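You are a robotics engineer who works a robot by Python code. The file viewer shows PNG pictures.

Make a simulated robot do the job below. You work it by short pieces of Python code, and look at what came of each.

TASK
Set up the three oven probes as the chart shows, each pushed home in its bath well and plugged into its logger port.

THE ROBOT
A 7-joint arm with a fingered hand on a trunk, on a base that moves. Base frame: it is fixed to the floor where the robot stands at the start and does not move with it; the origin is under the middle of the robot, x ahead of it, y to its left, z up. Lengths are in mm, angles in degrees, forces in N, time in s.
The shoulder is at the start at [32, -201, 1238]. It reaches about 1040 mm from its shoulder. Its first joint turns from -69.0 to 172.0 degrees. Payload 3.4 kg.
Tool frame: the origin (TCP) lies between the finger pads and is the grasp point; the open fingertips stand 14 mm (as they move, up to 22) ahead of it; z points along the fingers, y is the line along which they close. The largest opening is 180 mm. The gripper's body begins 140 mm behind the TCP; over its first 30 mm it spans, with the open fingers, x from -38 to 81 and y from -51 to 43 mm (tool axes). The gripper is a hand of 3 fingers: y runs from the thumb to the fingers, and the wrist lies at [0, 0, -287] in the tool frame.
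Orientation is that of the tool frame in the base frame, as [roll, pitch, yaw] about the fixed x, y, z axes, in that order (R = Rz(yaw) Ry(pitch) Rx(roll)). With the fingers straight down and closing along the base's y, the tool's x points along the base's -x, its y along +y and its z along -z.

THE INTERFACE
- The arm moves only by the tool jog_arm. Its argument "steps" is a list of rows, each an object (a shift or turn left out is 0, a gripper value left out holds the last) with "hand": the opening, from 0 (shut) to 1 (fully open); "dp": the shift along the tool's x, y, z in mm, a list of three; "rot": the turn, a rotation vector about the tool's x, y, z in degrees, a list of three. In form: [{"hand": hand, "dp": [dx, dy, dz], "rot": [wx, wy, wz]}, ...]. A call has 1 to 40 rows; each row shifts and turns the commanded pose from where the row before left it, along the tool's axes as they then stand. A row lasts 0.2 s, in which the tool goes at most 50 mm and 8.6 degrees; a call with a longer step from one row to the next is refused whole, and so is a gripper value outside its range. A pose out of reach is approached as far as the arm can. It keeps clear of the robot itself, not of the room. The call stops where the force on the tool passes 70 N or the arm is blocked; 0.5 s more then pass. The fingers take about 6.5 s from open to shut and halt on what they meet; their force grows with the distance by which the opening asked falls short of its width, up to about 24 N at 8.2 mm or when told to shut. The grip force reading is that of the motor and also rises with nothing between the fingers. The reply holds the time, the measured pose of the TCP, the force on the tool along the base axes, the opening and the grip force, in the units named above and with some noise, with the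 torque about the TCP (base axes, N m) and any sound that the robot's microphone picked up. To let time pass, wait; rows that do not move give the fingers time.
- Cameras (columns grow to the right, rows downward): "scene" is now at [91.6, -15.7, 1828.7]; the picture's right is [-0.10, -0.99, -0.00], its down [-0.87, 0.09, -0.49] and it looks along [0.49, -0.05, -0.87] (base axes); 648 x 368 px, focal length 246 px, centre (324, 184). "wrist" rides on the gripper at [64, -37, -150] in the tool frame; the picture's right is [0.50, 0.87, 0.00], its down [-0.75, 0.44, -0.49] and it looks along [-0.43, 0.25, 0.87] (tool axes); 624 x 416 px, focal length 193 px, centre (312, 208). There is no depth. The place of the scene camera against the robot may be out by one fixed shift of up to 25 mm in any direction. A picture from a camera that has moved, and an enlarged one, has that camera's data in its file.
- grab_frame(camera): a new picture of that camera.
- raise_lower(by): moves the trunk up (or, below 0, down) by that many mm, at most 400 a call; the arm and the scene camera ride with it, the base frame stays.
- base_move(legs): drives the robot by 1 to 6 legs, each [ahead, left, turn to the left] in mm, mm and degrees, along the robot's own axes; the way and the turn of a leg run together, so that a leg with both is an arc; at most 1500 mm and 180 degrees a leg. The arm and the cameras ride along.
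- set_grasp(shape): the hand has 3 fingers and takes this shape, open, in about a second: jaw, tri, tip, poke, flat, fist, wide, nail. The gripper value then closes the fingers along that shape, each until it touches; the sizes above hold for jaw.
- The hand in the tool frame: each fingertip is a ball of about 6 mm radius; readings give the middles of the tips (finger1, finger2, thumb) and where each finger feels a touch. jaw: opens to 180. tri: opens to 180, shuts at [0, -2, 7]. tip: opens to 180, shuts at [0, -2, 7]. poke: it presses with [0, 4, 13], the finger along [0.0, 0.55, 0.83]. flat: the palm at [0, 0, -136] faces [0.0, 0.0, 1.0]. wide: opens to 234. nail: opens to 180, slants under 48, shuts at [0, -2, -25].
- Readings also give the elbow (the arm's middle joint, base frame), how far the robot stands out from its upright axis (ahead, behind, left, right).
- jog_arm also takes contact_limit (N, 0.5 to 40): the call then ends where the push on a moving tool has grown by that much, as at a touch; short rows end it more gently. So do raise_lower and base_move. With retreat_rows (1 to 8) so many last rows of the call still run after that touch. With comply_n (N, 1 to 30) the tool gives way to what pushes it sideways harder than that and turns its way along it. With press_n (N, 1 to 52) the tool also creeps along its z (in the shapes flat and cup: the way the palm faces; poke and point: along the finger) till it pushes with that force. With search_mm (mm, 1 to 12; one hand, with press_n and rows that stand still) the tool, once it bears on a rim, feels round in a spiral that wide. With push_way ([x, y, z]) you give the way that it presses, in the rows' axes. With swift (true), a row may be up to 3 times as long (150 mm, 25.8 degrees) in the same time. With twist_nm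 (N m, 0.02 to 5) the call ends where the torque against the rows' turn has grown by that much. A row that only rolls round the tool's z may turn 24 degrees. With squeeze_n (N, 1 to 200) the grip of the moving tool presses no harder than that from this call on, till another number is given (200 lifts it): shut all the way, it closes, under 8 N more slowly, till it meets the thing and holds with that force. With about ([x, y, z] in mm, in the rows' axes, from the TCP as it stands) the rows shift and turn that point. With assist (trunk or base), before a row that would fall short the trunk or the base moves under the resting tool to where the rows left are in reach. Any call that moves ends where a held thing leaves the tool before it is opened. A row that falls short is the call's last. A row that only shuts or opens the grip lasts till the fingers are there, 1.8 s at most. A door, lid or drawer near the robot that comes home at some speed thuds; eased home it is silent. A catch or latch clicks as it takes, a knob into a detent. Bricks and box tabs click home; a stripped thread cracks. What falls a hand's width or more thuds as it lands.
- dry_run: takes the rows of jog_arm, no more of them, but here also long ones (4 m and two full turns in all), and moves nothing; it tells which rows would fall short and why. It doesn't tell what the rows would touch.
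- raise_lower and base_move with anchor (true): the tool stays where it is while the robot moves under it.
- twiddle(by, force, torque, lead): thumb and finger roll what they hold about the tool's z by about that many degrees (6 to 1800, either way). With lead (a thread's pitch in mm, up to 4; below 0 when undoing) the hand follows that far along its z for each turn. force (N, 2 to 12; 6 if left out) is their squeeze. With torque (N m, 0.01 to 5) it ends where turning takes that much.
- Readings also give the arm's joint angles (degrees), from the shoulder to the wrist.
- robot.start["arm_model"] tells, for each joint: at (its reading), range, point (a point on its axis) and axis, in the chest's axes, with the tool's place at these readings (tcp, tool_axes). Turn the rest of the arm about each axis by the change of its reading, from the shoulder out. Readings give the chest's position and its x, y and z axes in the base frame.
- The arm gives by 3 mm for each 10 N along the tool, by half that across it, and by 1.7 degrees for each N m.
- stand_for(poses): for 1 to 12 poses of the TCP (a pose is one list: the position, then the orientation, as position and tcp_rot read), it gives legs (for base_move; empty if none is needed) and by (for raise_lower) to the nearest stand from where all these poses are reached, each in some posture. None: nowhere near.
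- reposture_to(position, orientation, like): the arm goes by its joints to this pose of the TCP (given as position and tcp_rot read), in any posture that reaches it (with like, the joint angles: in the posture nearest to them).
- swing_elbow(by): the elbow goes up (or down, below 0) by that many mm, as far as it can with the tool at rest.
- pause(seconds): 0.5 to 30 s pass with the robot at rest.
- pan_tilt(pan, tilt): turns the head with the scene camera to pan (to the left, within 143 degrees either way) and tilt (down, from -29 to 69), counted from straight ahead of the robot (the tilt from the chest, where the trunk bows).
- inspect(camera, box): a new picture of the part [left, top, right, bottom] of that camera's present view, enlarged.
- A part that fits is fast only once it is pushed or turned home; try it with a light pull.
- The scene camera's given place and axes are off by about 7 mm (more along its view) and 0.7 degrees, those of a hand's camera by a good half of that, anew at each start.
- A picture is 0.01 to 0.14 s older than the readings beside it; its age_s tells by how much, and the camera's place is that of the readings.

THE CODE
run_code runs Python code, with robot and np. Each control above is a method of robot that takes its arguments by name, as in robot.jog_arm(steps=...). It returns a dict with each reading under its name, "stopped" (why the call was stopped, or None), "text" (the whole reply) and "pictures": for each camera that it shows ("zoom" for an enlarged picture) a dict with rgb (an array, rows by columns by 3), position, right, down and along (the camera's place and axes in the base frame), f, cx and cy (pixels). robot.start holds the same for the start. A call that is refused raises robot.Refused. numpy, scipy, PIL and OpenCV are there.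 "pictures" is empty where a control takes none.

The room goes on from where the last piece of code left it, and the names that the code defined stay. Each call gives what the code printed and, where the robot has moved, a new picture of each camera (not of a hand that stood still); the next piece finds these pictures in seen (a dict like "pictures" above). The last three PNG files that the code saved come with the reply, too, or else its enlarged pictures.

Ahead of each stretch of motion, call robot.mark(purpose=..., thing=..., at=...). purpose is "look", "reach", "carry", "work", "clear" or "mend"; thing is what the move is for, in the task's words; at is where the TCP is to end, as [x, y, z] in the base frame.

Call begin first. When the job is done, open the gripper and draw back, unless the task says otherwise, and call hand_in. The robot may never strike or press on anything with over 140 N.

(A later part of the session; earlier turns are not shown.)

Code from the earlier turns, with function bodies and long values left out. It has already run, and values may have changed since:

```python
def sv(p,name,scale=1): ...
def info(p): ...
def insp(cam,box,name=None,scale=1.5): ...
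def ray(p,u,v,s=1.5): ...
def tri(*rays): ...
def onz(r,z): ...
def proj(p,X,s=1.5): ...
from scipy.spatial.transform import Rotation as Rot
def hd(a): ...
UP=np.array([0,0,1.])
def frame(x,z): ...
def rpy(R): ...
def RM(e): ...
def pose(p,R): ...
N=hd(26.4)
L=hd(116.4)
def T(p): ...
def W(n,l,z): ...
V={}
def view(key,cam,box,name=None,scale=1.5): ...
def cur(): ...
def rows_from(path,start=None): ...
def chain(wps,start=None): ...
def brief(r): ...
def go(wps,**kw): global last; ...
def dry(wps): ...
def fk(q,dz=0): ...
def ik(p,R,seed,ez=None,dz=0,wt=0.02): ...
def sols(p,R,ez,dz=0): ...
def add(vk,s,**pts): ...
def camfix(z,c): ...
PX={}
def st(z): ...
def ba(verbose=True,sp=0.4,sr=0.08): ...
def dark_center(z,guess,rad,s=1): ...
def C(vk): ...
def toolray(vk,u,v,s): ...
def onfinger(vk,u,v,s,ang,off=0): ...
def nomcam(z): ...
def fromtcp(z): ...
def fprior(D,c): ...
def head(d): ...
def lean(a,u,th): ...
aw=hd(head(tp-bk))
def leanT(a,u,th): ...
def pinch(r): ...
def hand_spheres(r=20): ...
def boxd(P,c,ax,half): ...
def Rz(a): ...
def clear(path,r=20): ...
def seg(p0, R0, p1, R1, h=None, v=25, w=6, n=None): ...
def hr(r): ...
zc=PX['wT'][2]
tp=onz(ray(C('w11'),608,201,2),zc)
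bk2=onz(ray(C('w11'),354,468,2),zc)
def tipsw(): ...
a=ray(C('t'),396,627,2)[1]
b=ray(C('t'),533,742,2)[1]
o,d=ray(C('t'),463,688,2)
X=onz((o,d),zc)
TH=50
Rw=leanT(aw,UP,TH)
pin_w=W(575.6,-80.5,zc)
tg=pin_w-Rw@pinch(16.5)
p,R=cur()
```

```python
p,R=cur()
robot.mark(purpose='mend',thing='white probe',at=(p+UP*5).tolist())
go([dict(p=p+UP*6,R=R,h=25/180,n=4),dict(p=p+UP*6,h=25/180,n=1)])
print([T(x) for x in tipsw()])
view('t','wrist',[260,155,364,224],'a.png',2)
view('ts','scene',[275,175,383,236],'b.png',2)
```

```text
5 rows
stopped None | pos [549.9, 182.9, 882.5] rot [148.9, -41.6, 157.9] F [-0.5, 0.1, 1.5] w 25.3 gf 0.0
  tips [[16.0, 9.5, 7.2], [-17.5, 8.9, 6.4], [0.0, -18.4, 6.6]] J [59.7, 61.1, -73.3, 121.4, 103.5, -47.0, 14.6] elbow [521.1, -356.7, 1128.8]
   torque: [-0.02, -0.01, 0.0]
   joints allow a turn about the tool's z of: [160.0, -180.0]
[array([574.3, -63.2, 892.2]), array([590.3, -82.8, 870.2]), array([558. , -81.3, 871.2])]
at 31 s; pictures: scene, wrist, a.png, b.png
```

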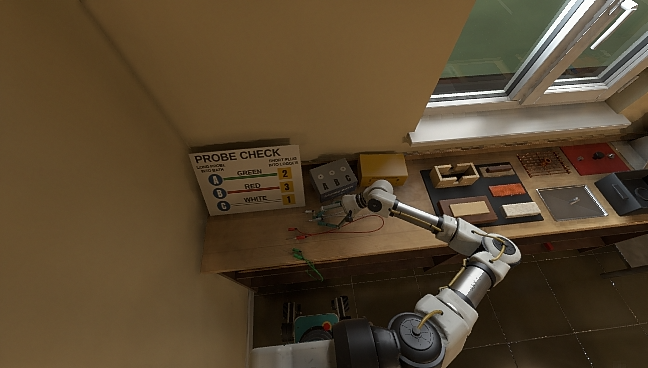

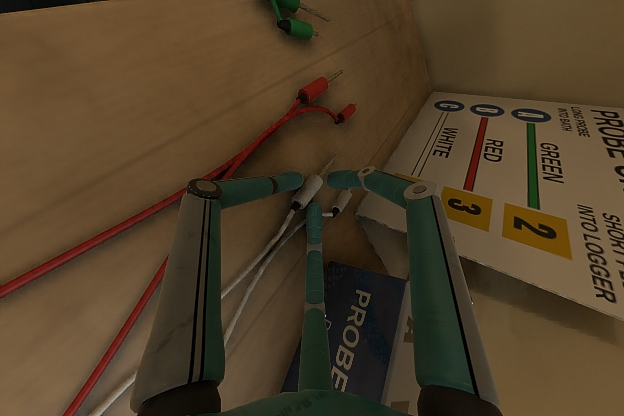

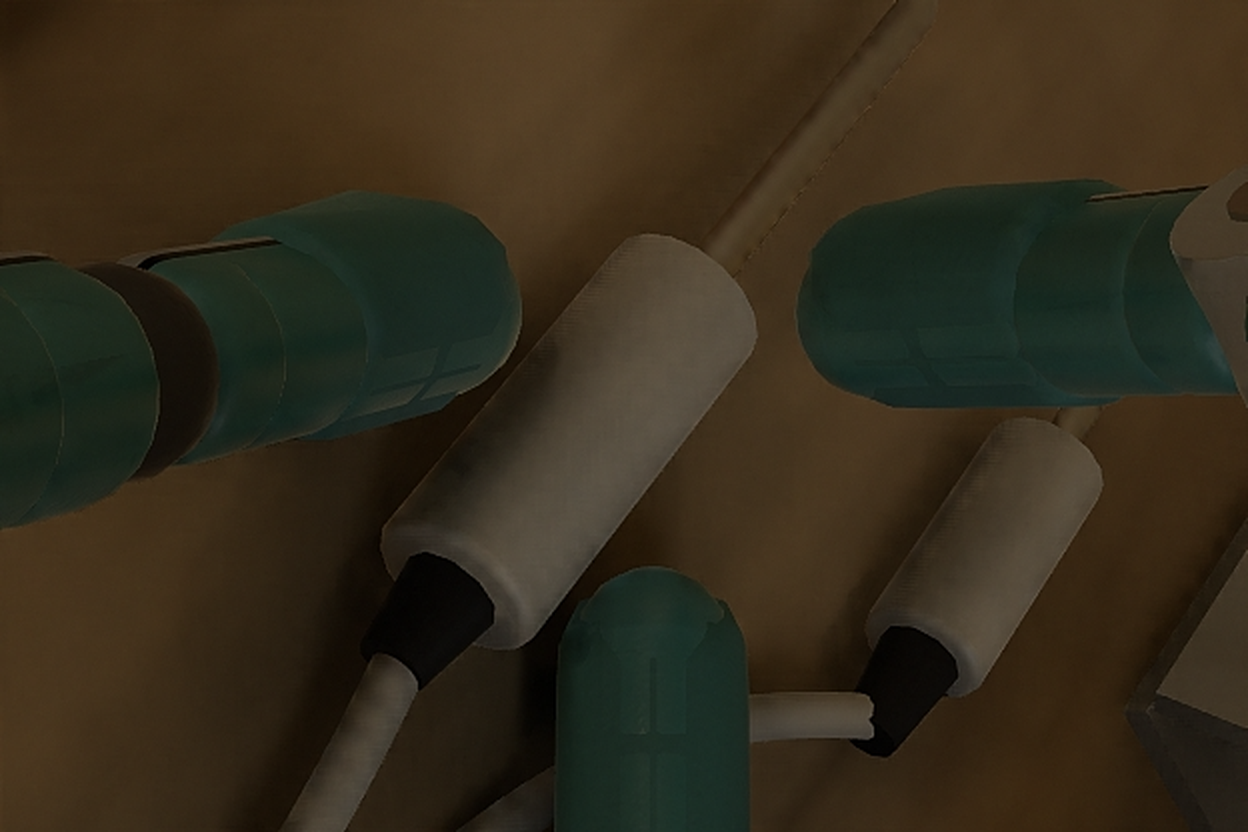

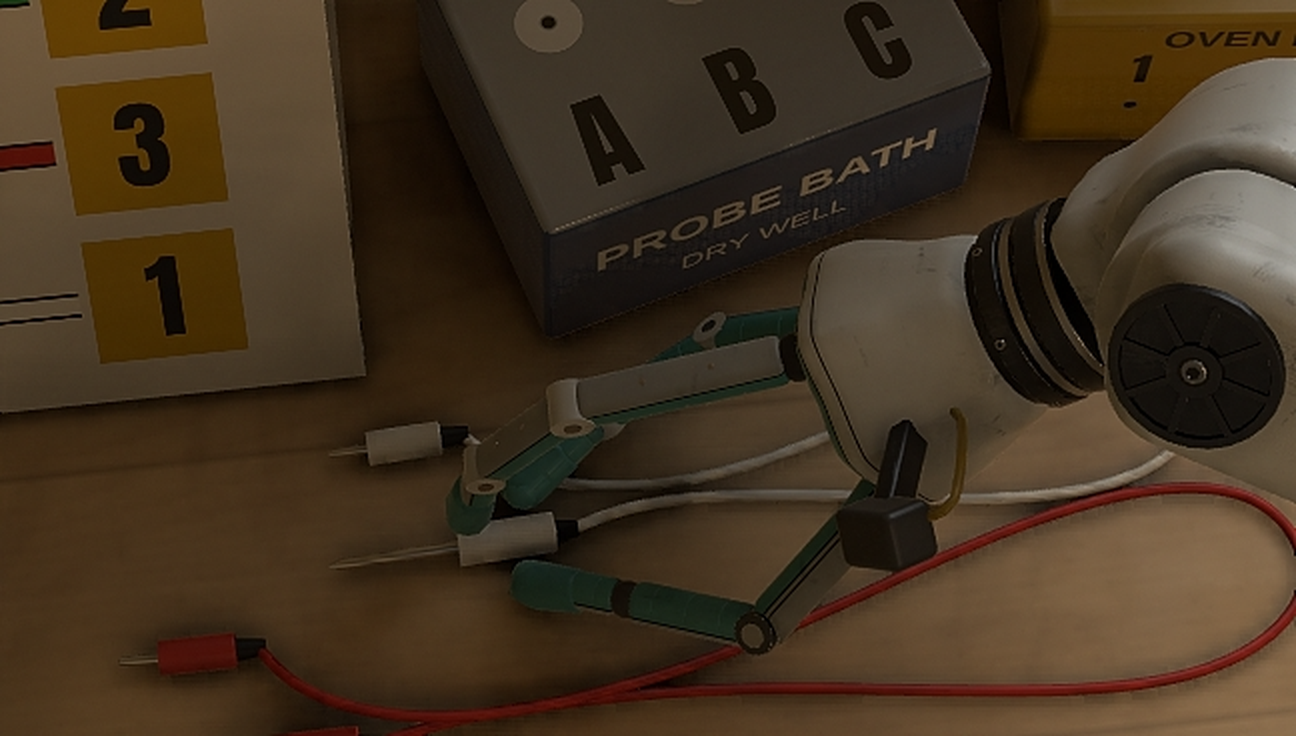

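```python
ZT=859.7; zc=ZT+6.6
tp=onz(ray(C('ts'),329,567,2),zc);b_=onz(ray(C('ts'),557,532,2),zc);print(T(tp),T(b_),head(tp-b_))
p,R=cur()
go([dict(p=p+UP*1.0,R=R,n=1),dict(p=p+UP*0.5-N*4+L*1,n=3),dict(p=p-UP*1.5-N*10+L*2,n=4),dict(p=p-UP*2.5-N*9+L*2,n=2),dict(p=p-UP*9-N*9+L*2,v=0.6)],contact_limit=2.5)
print([T(x) for x in tipsw()])
view('t','wrist',[260,145,364,214],'a.png',2)
view('ts','scene',[275,175,383,236],'b.png',2)
```

```text
[573.6  -9.5 866.3] [577.9 -89.2 866.3] 119.49096402585582
21 rows
stopped stopped in row 16: the force on the tool changed by as much as was asked; the commanded pose now lies on the row's line, as far along as the tool got | pos [541.2, 182.0, 879.5] rot [148.9, -41.6, 157.8] F [0.1, -0.5, 1.4] w 23.4 gf 0.1
  tips [[16.0, 9.5, 7.2], [-15.8, 9.9, 7.9], [0.7, -18.3, 6.6]] J [59.0, 61.7, -73.5, 122.8, 102.4, -46.2, 15.4] elbow [519.6, -357.2, 1131.9]
   torque: [0.01, 0.03, -0.05]
   touch: [-, -, [-4.5, -19.3, 15.1]]
   joints allow a turn about the tool's z of: [160.0, -180.0]
   stopped in row 16: the force on the tool changed by as much as was asked; the commanded pose now lies on the row's line, as far along as the tool got
[array([566.1, -60.2, 889.2]), array([582.2, -77.4, 867.8]), array([549.5, -77.8, 868.7])]
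at 35 s; pictures: scene, wrist, a.png, b.png
```

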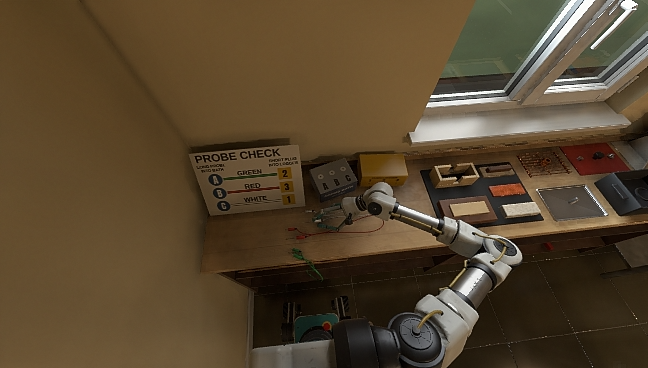

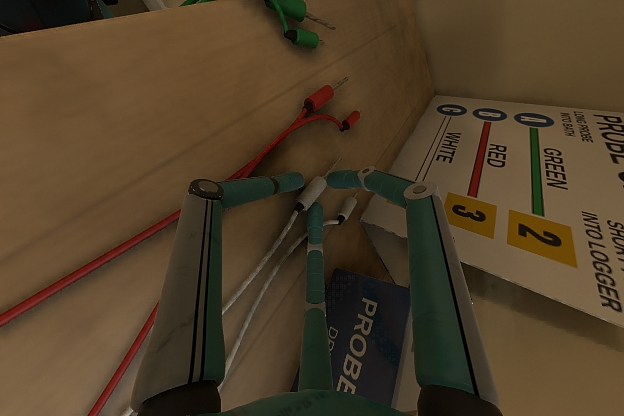

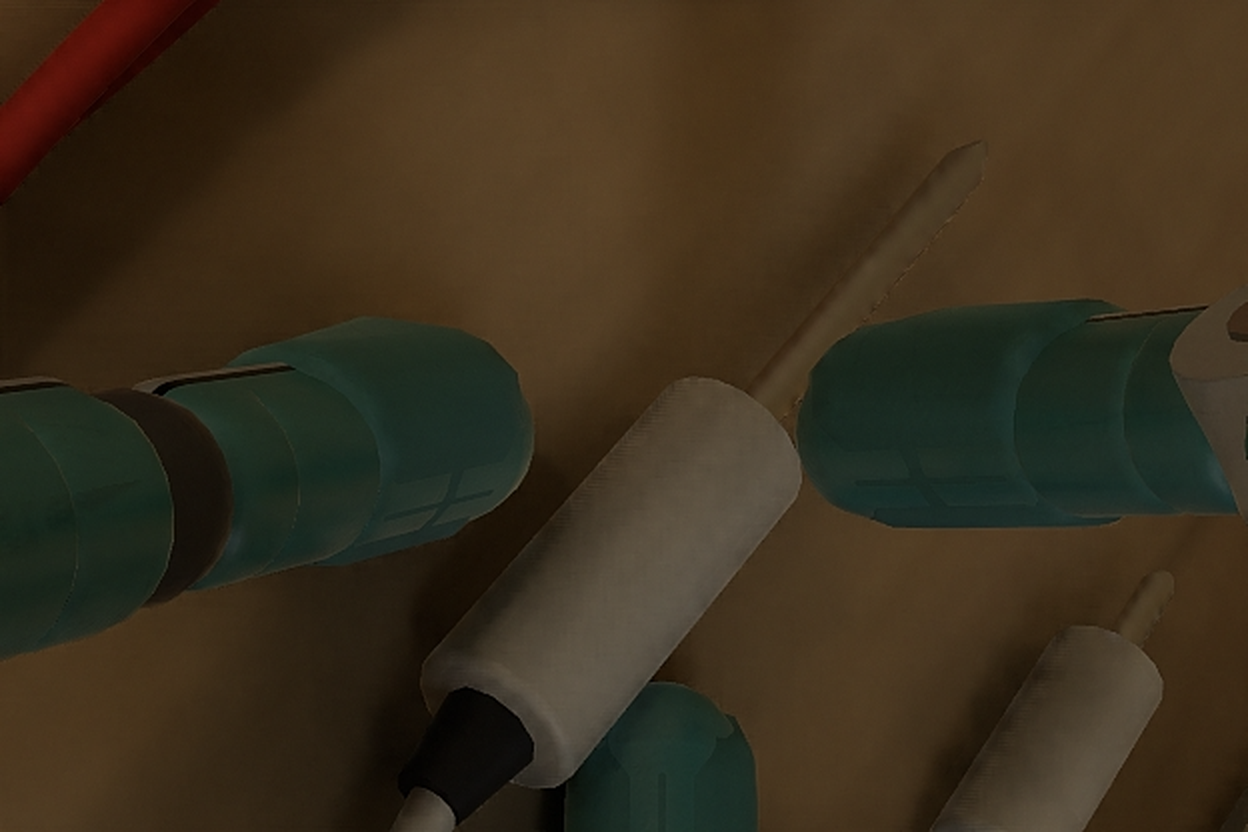

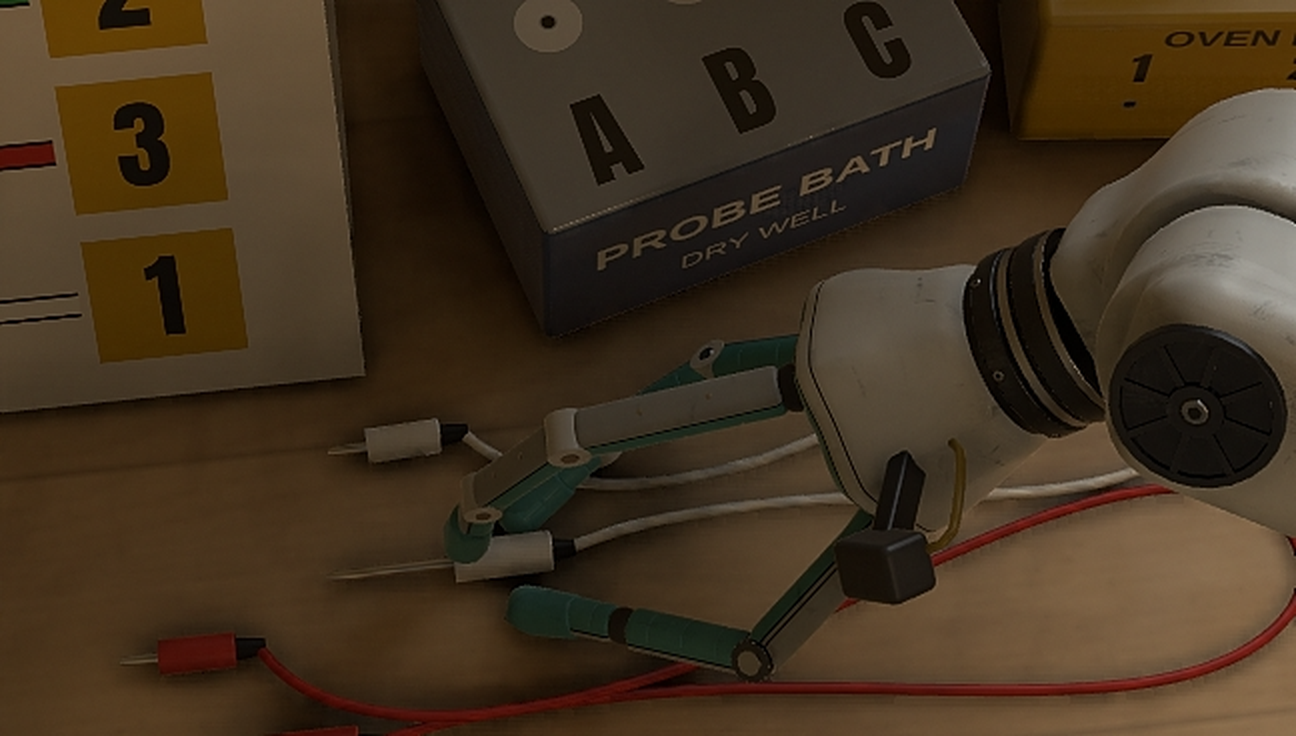

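```python
p,R=cur()
go([dict(p=p+N*2-L*1.5,R=R,h=21/180,n=3),dict(p=p+N*2-L*1.5-UP*0.7,h=15/180,n=2),dict(p=p+N*2-L*1.5-UP*0.7,h=15/180,n=4)],squeeze_n=7)
print([T(x) for x in tipsw()])
view('t','wrist',[260,145,364,214],'a.png',2)
view('ts','scene',[275,175,383,236],'b.png',2)
```

```text
9 rows
stopped None | pos [543.6, 181.5, 878.1] rot [148.8, -41.6, 157.9] F [-0.8, -0.2, 1.3] w 12.7 gf 0.8
  tips [[10.1, 5.7, 7.5], [-10.7, 7.7, 7.6], [0.6, -13.8, 6.8]] J [58.9, 61.6, -73.4, 122.3, 102.7, -46.4, 14.9] elbow [515.5, -355.6, 1131.1]
   mean force: [0.39, -0.17, 1.43]
   torque: [-0.02, -0.03, 0.01]
   touch: [-, [-9.9, 3.4, 8.5], [-3.1, -9.0, 8.5]]
   joints allow a turn about the tool's z of: [160.0, -180.0]
[array([567.6, -65.9, 882.2]), array([579.7, -76.9, 869.1]), array([555.4, -77.8, 868.8])]
at 38 s; pictures: scene, wrist, a.png, b.png
```

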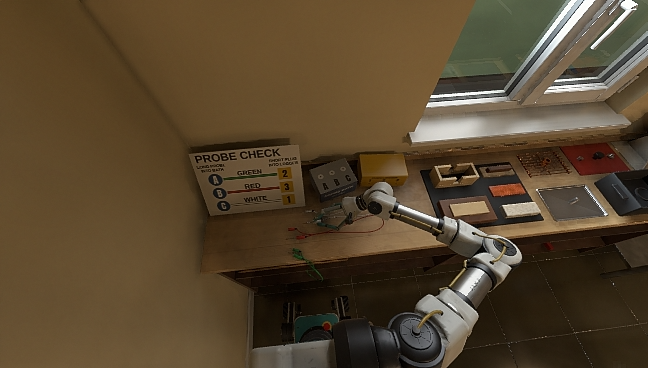

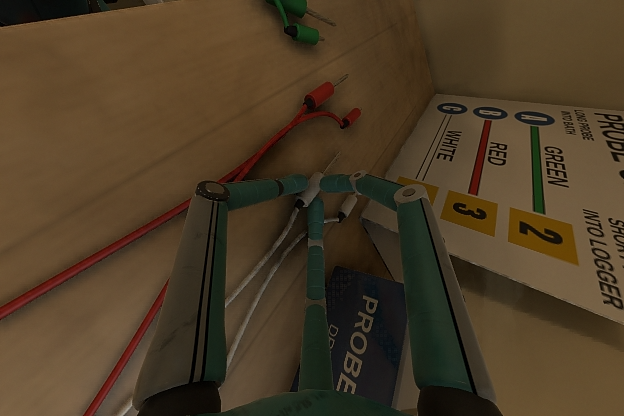

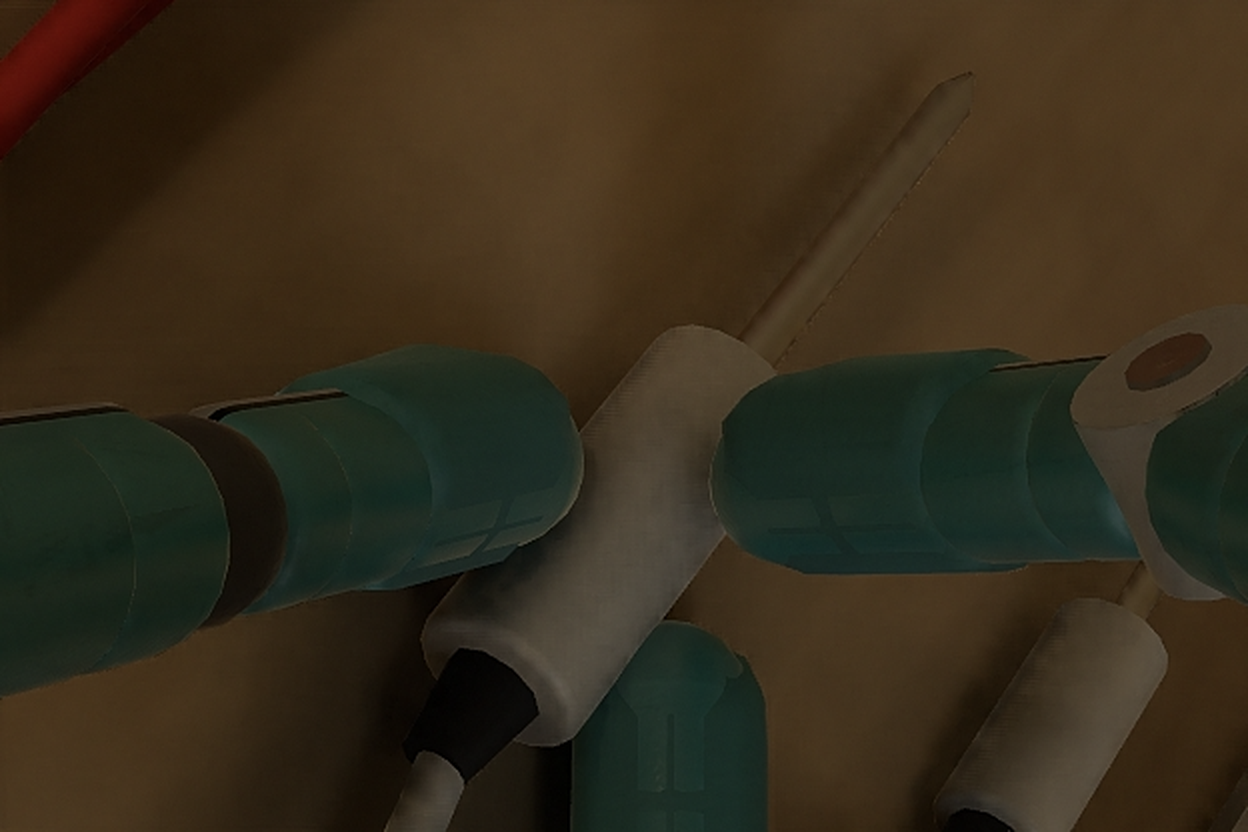

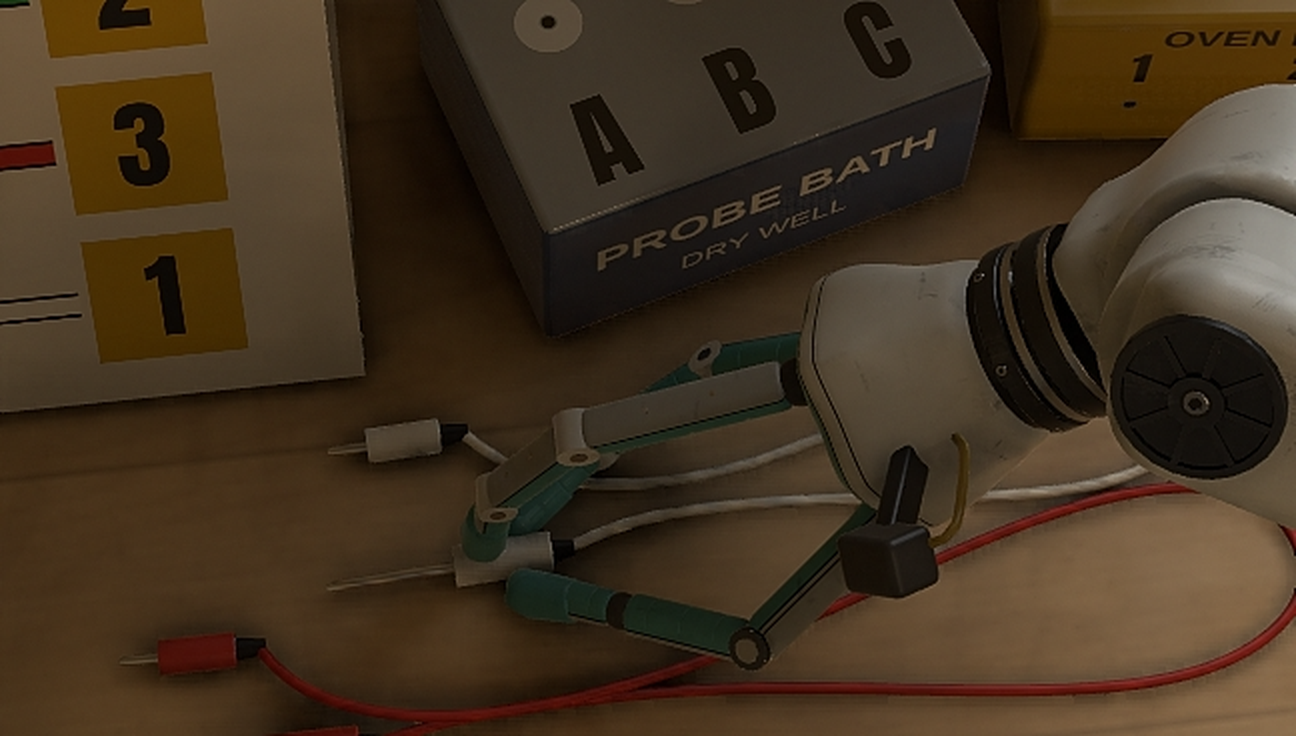

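```python
ZT=862.3
p,R=cur()
robot.mark(purpose='carry',thing='white probe',at=(PX['C']+UP*30).tolist())
go([dict(p=p+UP*2,R=R,n=1),dict(p=p+UP*25,h=12/180,n=6)],squeeze_n=4)
print([T(x) for x in tipsw()])
view('t','wrist',[270,145,374,214],'a.png',2)
view('ts','scene',[275,175,383,236],'b.png',2)
```

```text
7 rows
stopped None | pos [543.7, 181.0, 903.3] rot [148.9, -41.6, 157.8] F [0.2, 0.1, 0.1] w 12.6 gf 2.4
  tips [[5.4, 3.2, 5.2], [-9.8, 7.1, 7.1], [0.1, -13.3, 7.1]] J [60.6, 62.4, -71.9, 124.0, 103.7, -48.1, 17.0] elbow [519.1, -359.8, 1137.3]
   torque: [0.0, -0.01, 0.05]
   touch: [-, [-8.9, 1.8, 7.3], [-1.9, -9.7, 8.4]]
   joints allow a turn about the tool's z of: [160.0, -190.0]
[array([567.6, -71.6, 904.8]), array([578.6, -77.5, 895. ]), array([556. , -78.2, 893.7])]
at 40 s; pictures: scene, wrist, a.png, b.png
```

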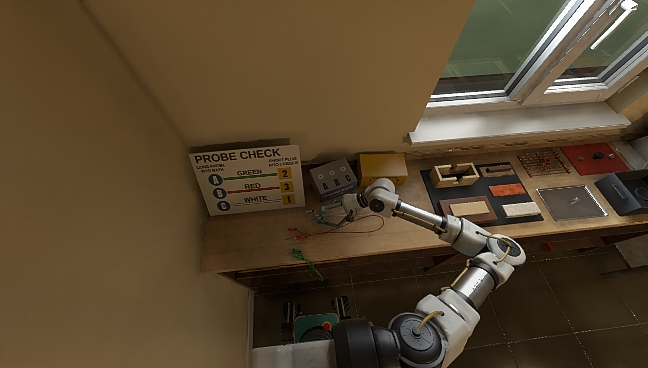

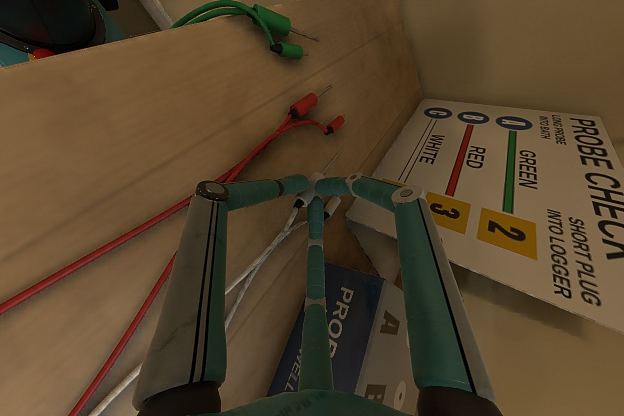

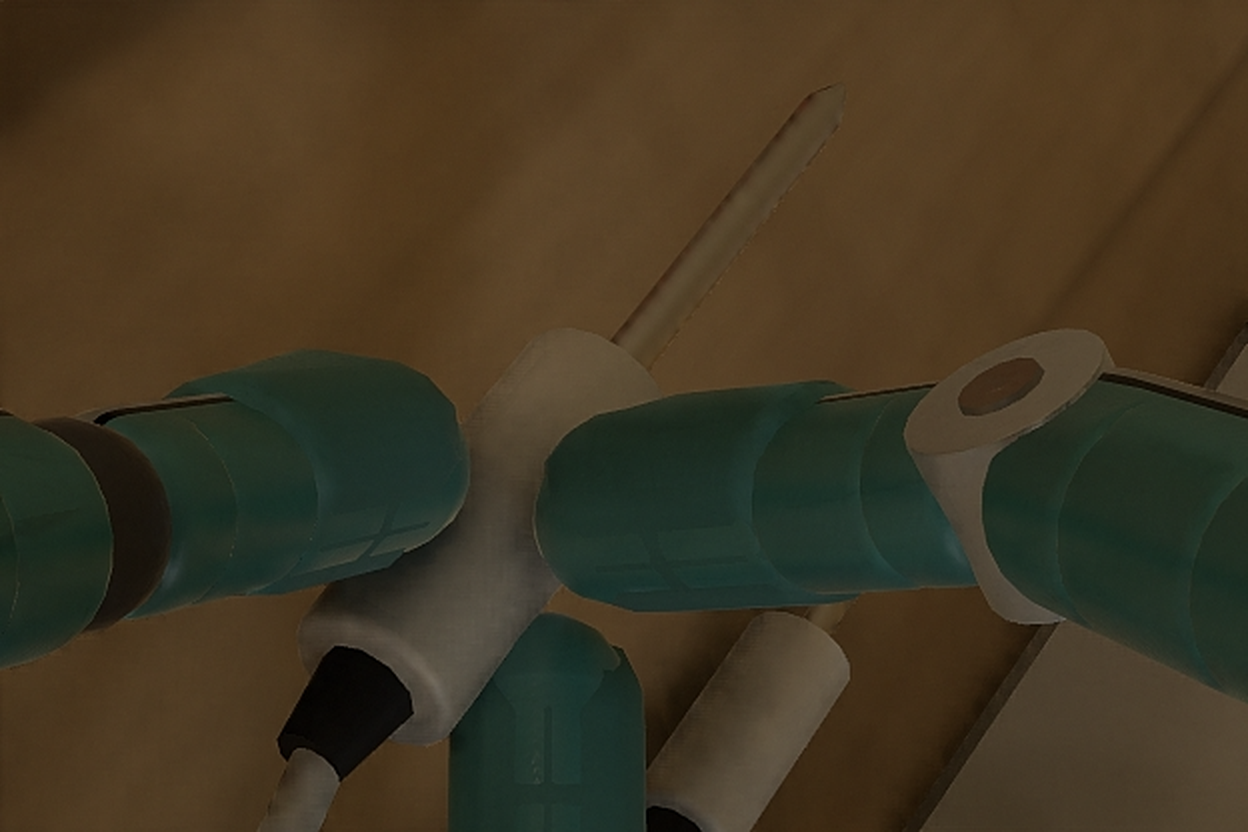

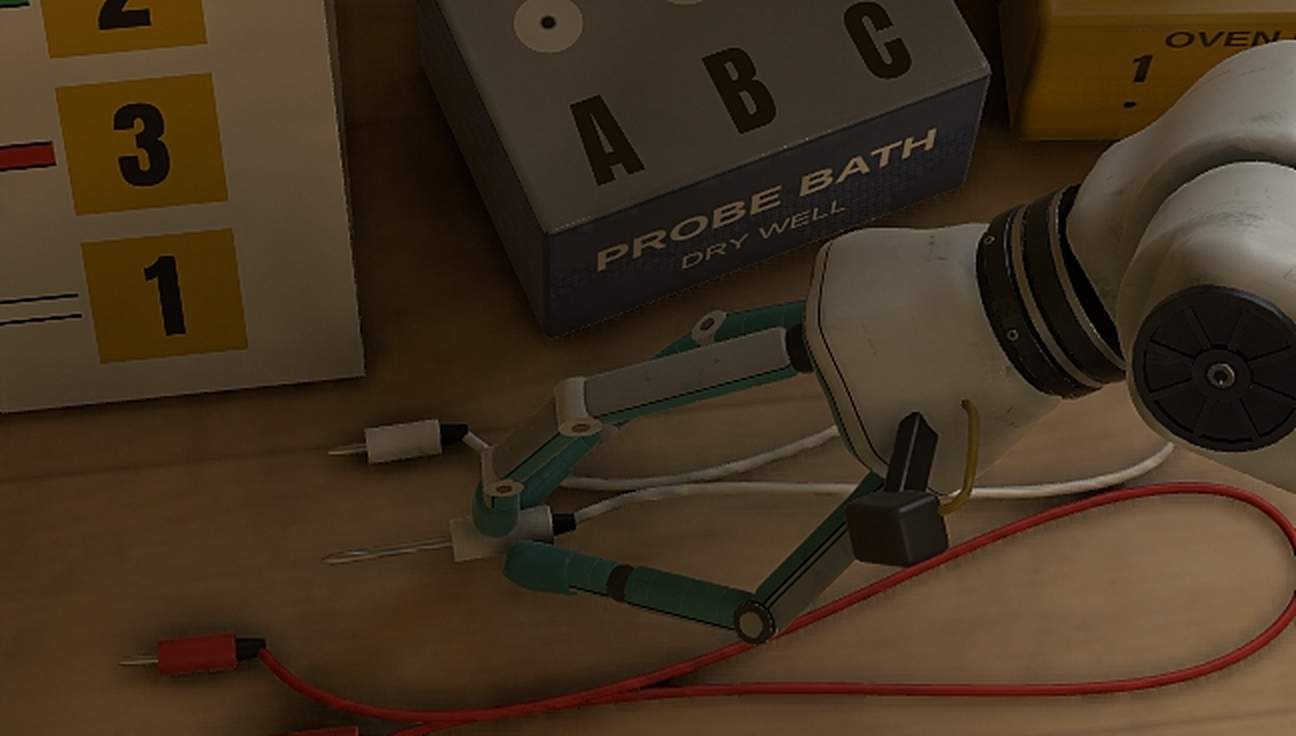

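```python
p,R=cur()
zz=tipsw()[1:,2].mean()-1.5
tp=onz(ray(C('t'),840,86,2),zz);b_=onz(ray(C('t'),372,680,2),zz)
print(T(tp),T(b_),np.linalg.norm(tp-b_),head(tp-b_))
a_t=R.T@(tp-b_);a_t/=np.linalg.norm(a_t);tip_t=R.T@(tp-p);print(a_t,tip_t)
def align(Rn,a_t,d):
    a=Rn@a_t;ax=np.cross(a,d);sn=np.linalg.norm(ax)
    return Rot.from_rotvec(ax/sn*np.arctan2(sn,a@d)).as_matrix()@Rn
Rb=align(leanT(-UP,hd(235),TH),a_t,-UP)
ZB=946
pe=np.array([*PX['C'][:2],ZB+16])-Rb@tip_t
def curve(ctrl,R1,n,h=None,start=None,rp=1.0):
    p0,R0=start if start is not None else cur(); P=np.array([p0]+[np.array(c,float) for c in ctrl])
    fine=[(p0,R0,h)]+seg(p0,R0,P[-1],R1,n=400); out=[]
    for i in range(1,n+1):
        t=i/n; t=0.5*t+0.5*(3*t*t-2*t**3); Q=P.copy()
        while len(Q)>1: Q=Q[:-1]*(1-t)+Q[1:]*t
        out.append(dict(p=Q[0],R=fine[int(round(400*t**rp))][1],h=h,n=1))
    return out
wp=curve([p+UP*110,pe+UP*30-N*60,pe],Rb,28)
print(clear(chain(wp),14));print([T(w['p']+w['R']@tip_t) for w in wp[::3]]);dry(wp)
```

```text
[563.1 -12.  892.8] [567.8 -87.8 892.8] 75.94402422478356 119.96952784155208
[0.6 0.3 0.8] [33.2 13.  58.6]
{'table': (30.5, 0, 30), 'bath': (36.8, 2, 24), 'logger': (82.9, 27, 4), 'wall': (51.7, 27, 34), 'chart': (63.0, 0, 17)}
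[array([562.3, -12.3, 898.5]), array([562.1, -16.9, 919. ]), array([569. , -29.5, 940.9]), array([585.6, -52.1, 959.2]), array([612.6, -82.9, 971.7]), array([ 647. , -118. ,  977.2]), array([ 684.1, -151.1,  977.2]), array([ 718.6, -177.7,  973.2]), array([ 746.1, -194.8,  967.5]), array([ 764.6, -203.5,  962. ])]
every row is in reach
fingertips at the last pose, as now bent (base frame): [[768.0, 149.0, 1022.0], [765.0, 164.0, 1029.0], [784.0, 152.0, 1028.0]]
at 40 s; pictures: scene, wrist
```

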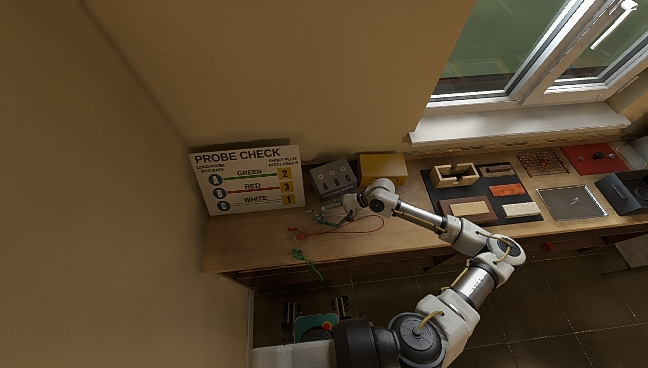

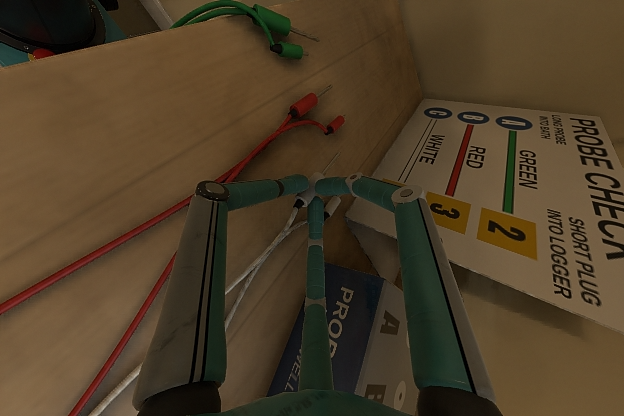

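```python
go(wp)
view('t','wrist',[280,130,384,214],'a.png',2)
view('ts','scene',[295,140,403,201],'b.png',2)
view('tw','scene',[260,130,440,250],'c.png',2)
```

```text
28 rows
stopped None | pos [770.1, 151.2, 1030.0] rot [-161.4, 36.2, -90.4] F [-0.2, 0.8, 0.3] w 13.4 gf 2.5
  tips [[8.0, 3.9, 6.4], [-11.3, 7.8, 7.4], [0.0, -14.6, 6.4]] J [76.0, 60.9, -71.3, 120.7, 67.9, -61.6, -86.3] elbow [539.2, -343.0, 1188.7]
   torque: [0.02, -0.02, 0.01]
   touch: [-, [-9.1, 2.1, 7.5], [-3.2, -9.5, 7.7]]
   joints allow a turn about the tool's z of: [290.0, -80.0]
at 46 s; pictures: scene, wrist, a.png, b.png, c.png
```

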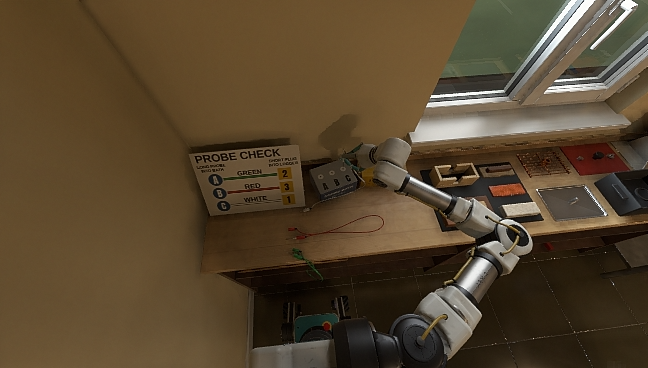

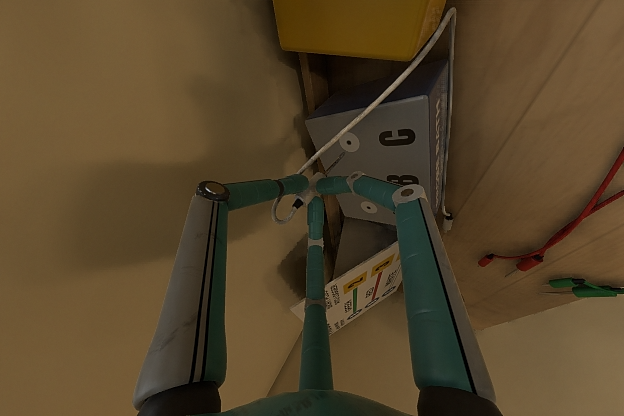

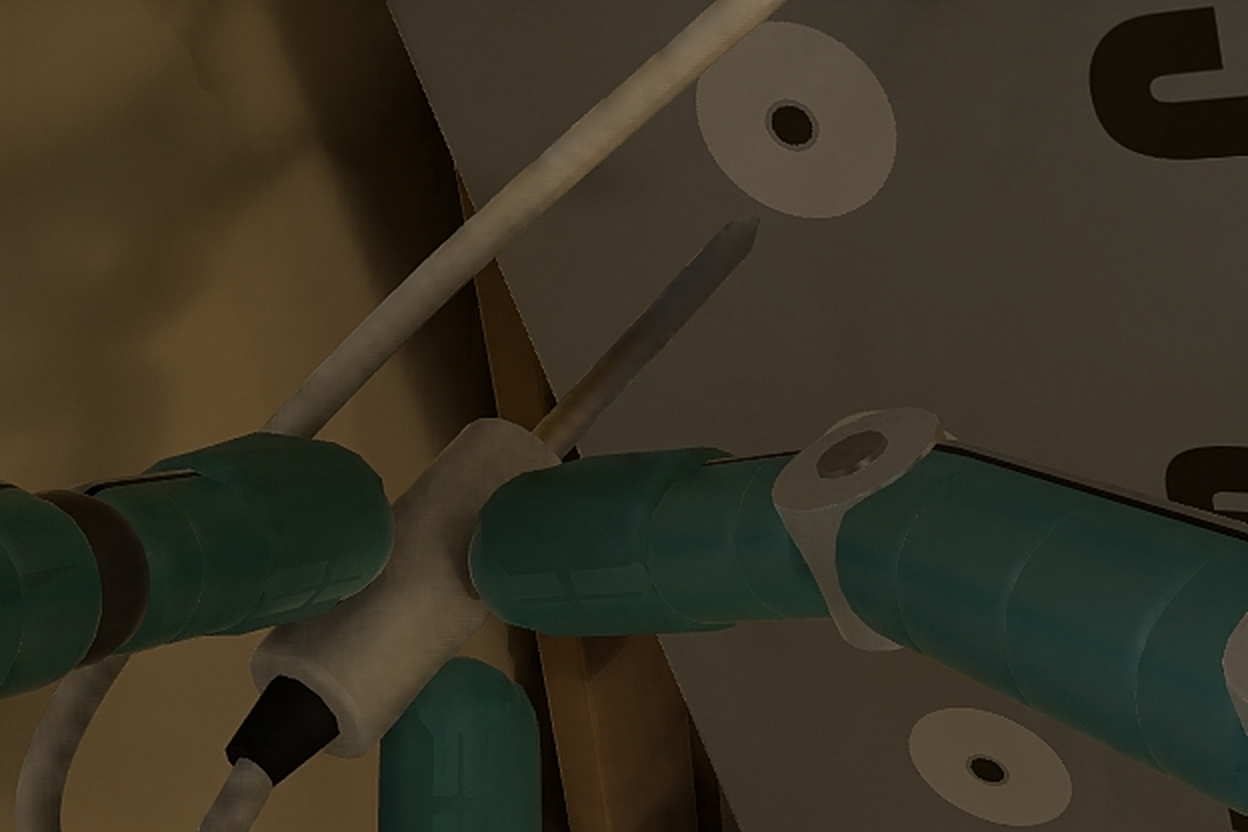

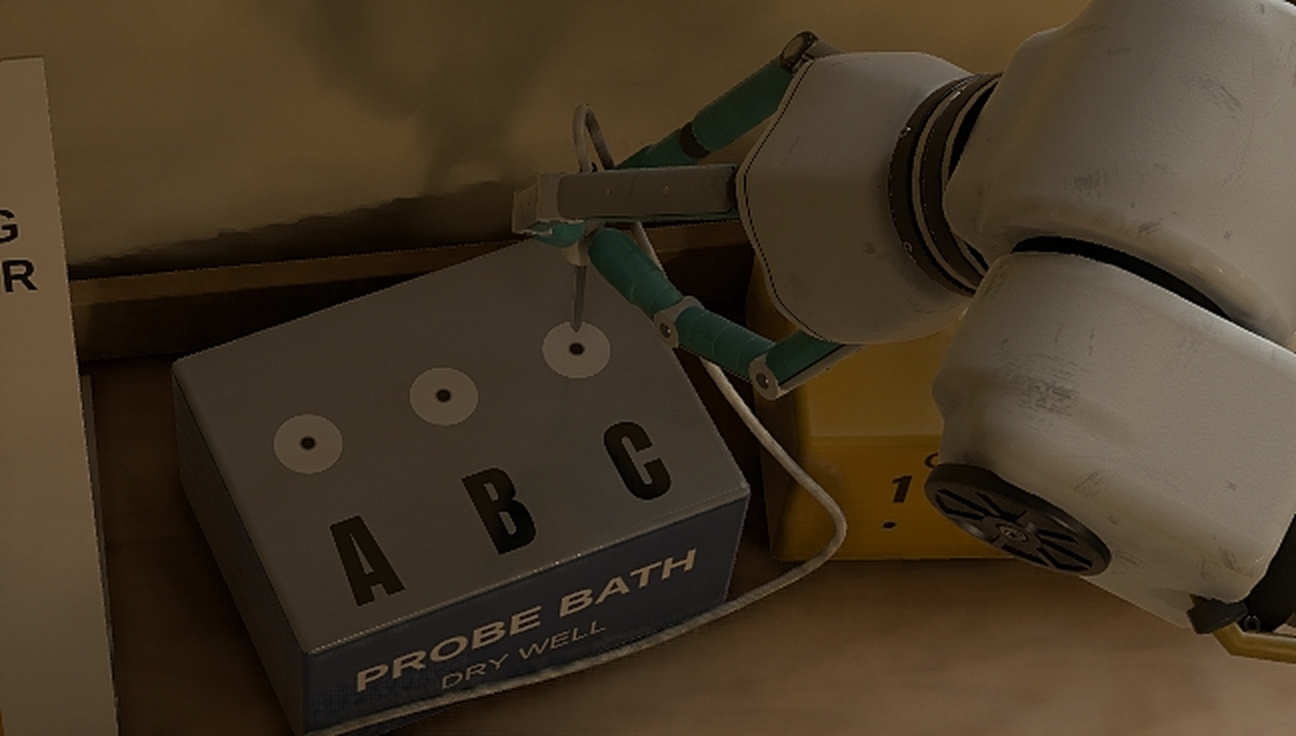

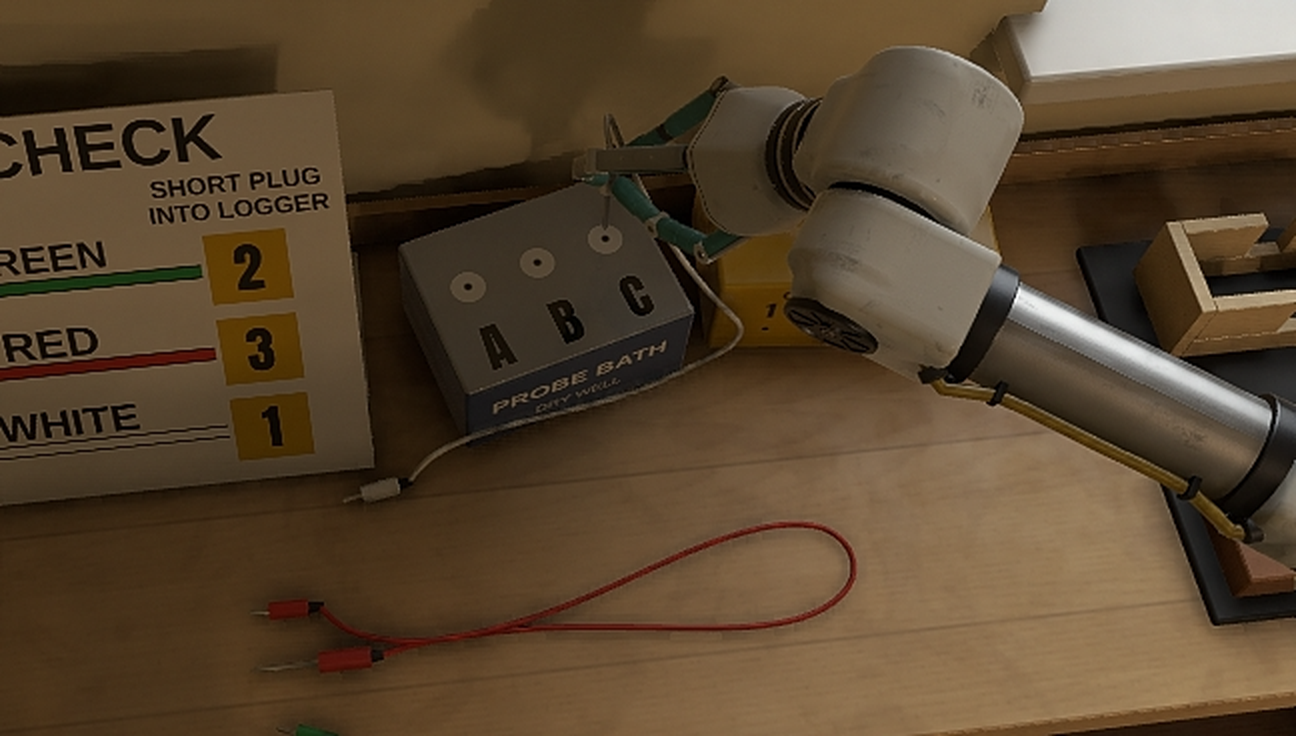

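```python
V['wC']=V['t'];add('wC',2,C=(792.5,125),A=(988,769.5))
s=ba(True,0.8,0.12)
def anchor(vk,X,uv,s=2):
    c=C(vk);o,d=ray(c,*uv,s);c=dict(c);c['position']=o+((X-o)-d*((X-o)@d));return c
def axis2(c1,a1,b1,c2,a2,b2):
    n1=np.cross(ray(c1,*a1,2)[1],ray(c1,*b1,2)[1]);n2=np.cross(ray(c2,*a2,2)[1],ray(c2,*b2,2)[1]);d=np.cross(n1,n2);return d/np.linalg.norm(d)
H=PX['C']
cw=anchor('t',H,(792.5,125));cs=anchor('ts',H,(576.5,349))
tip,e=tri(ray(cw,756,217,2),ray(cs,576.5,332,2));print('tip-hole',T(tip-H),e)
base,e=tri(ray(cw,545,453,2),ray(cs,580,256,2));print('base-hole',T(base-H),e)
with np.printoptions(precision=3):
    print(T(axis2(cw,(756,217),(252,768),cs,(576.5,332),(580,267))))
    print(T(axis2(cw,(756,217),(252,768),cs,(576.5,332),(586,170))))
p,R=cur();print('pred tip',T(p+R@tip_t-H),'pinch',T(tipsw()[1:].mean(0)-H))
```

```text
cost 20.007275303222038 {'wrist': array([-1.18,  2.57, -0.66, -0.02, -0.43, -0.11]), 'scene': array([ 8.49, -7.35,  3.76,  0.35,  0.61, -0.36])} [0.7  0.61 1.24 0.11 0.13 0.18 4.07 6.91 2.65 0.36 0.23 0.22]
A [704.2 234.1 944.3] [0.7 1.3 1.5]
B [739.6 195.8 944.3] [0.8 1.4 1.5]
C [775.  157.6 944.3] [0.9 1.4 1.5]
gT [381.8 267.2 870.3] [0.9 1.  1.6]
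gt [397.  249.9 865.5] [0.8 0.9 1.6]
p1 [776.9  33.  889.7] [1.6 1.3 2.4]
p2 [798.7 -22.8 889.7] [1.8 1.3 2.4]
p3 [820.5 -78.7 889.7] [2.1 1.4 2.4]
rT [424.8 281.1 866. ] [0.8 1.  1.5]
rt [459.6 299.3 865.1] [0.8 1.  1.5]
wT [522.  246.2 866. ] [0.6 1.  1.5]
wt [557.  263.6 865.1] [0.7 1.1 1.5]
tip-hole [-2.6  1.5 15. ] [0.1, 0.1]
base-hole [ 1.2  2.8 55.8] [0.3, 0.3]
[-0.095 -0.027 -0.995]
[-0.093 -0.024 -0.995]
pred tip [ 2.2  1.1 17.9] pinch [ 1.1  0.9 84.6]
at 46 s; pictures: none, as the robot has not moved
```

```python
ax=axis2(cw,(756,217),(252,768),cs,(576.5,332),(586,170)); ax=ax*0.85-UP*0.15; ax/=np.linalg.norm(ax)
a_t=R.T@ax;tip_t=R.T@(tip-p)
R1=align(R,a_t,-UP)
go([dict(p=H+UP*3-R1@tip_t,R=R1,n=5)])
view('t','wrist',[280,130,384,214],'a.png',2)
view('ts','scene',[295,140,403,201],'b.png',2)
```

```text
5 rows
stopped None | pos [766.9, 146.6, 1018.0] rot [-157.3, 39.1, -87.6] F [-0.8, -0.4, -0.2] w 12.3 gf 2.6
  tips [[6.7, 4.4, 6.8], [-10.0, 7.4, 6.9], [0.1, -12.7, 8.0]] J [71.7, 63.6, -71.7, 123.5, 61.0, -55.4, -84.6] elbow [527.8, -361.1, 1179.1]
   torque: [0.0, -0.03, 0.0]
   touch: [-, [-8.6, 1.8, 7.4], [-3.1, -8.9, 8.4]]
   joints allow a turn about the tool's z of: [310.0, -90.0]
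at 48 s; pictures: scene, wrist, a.png, b.png
```

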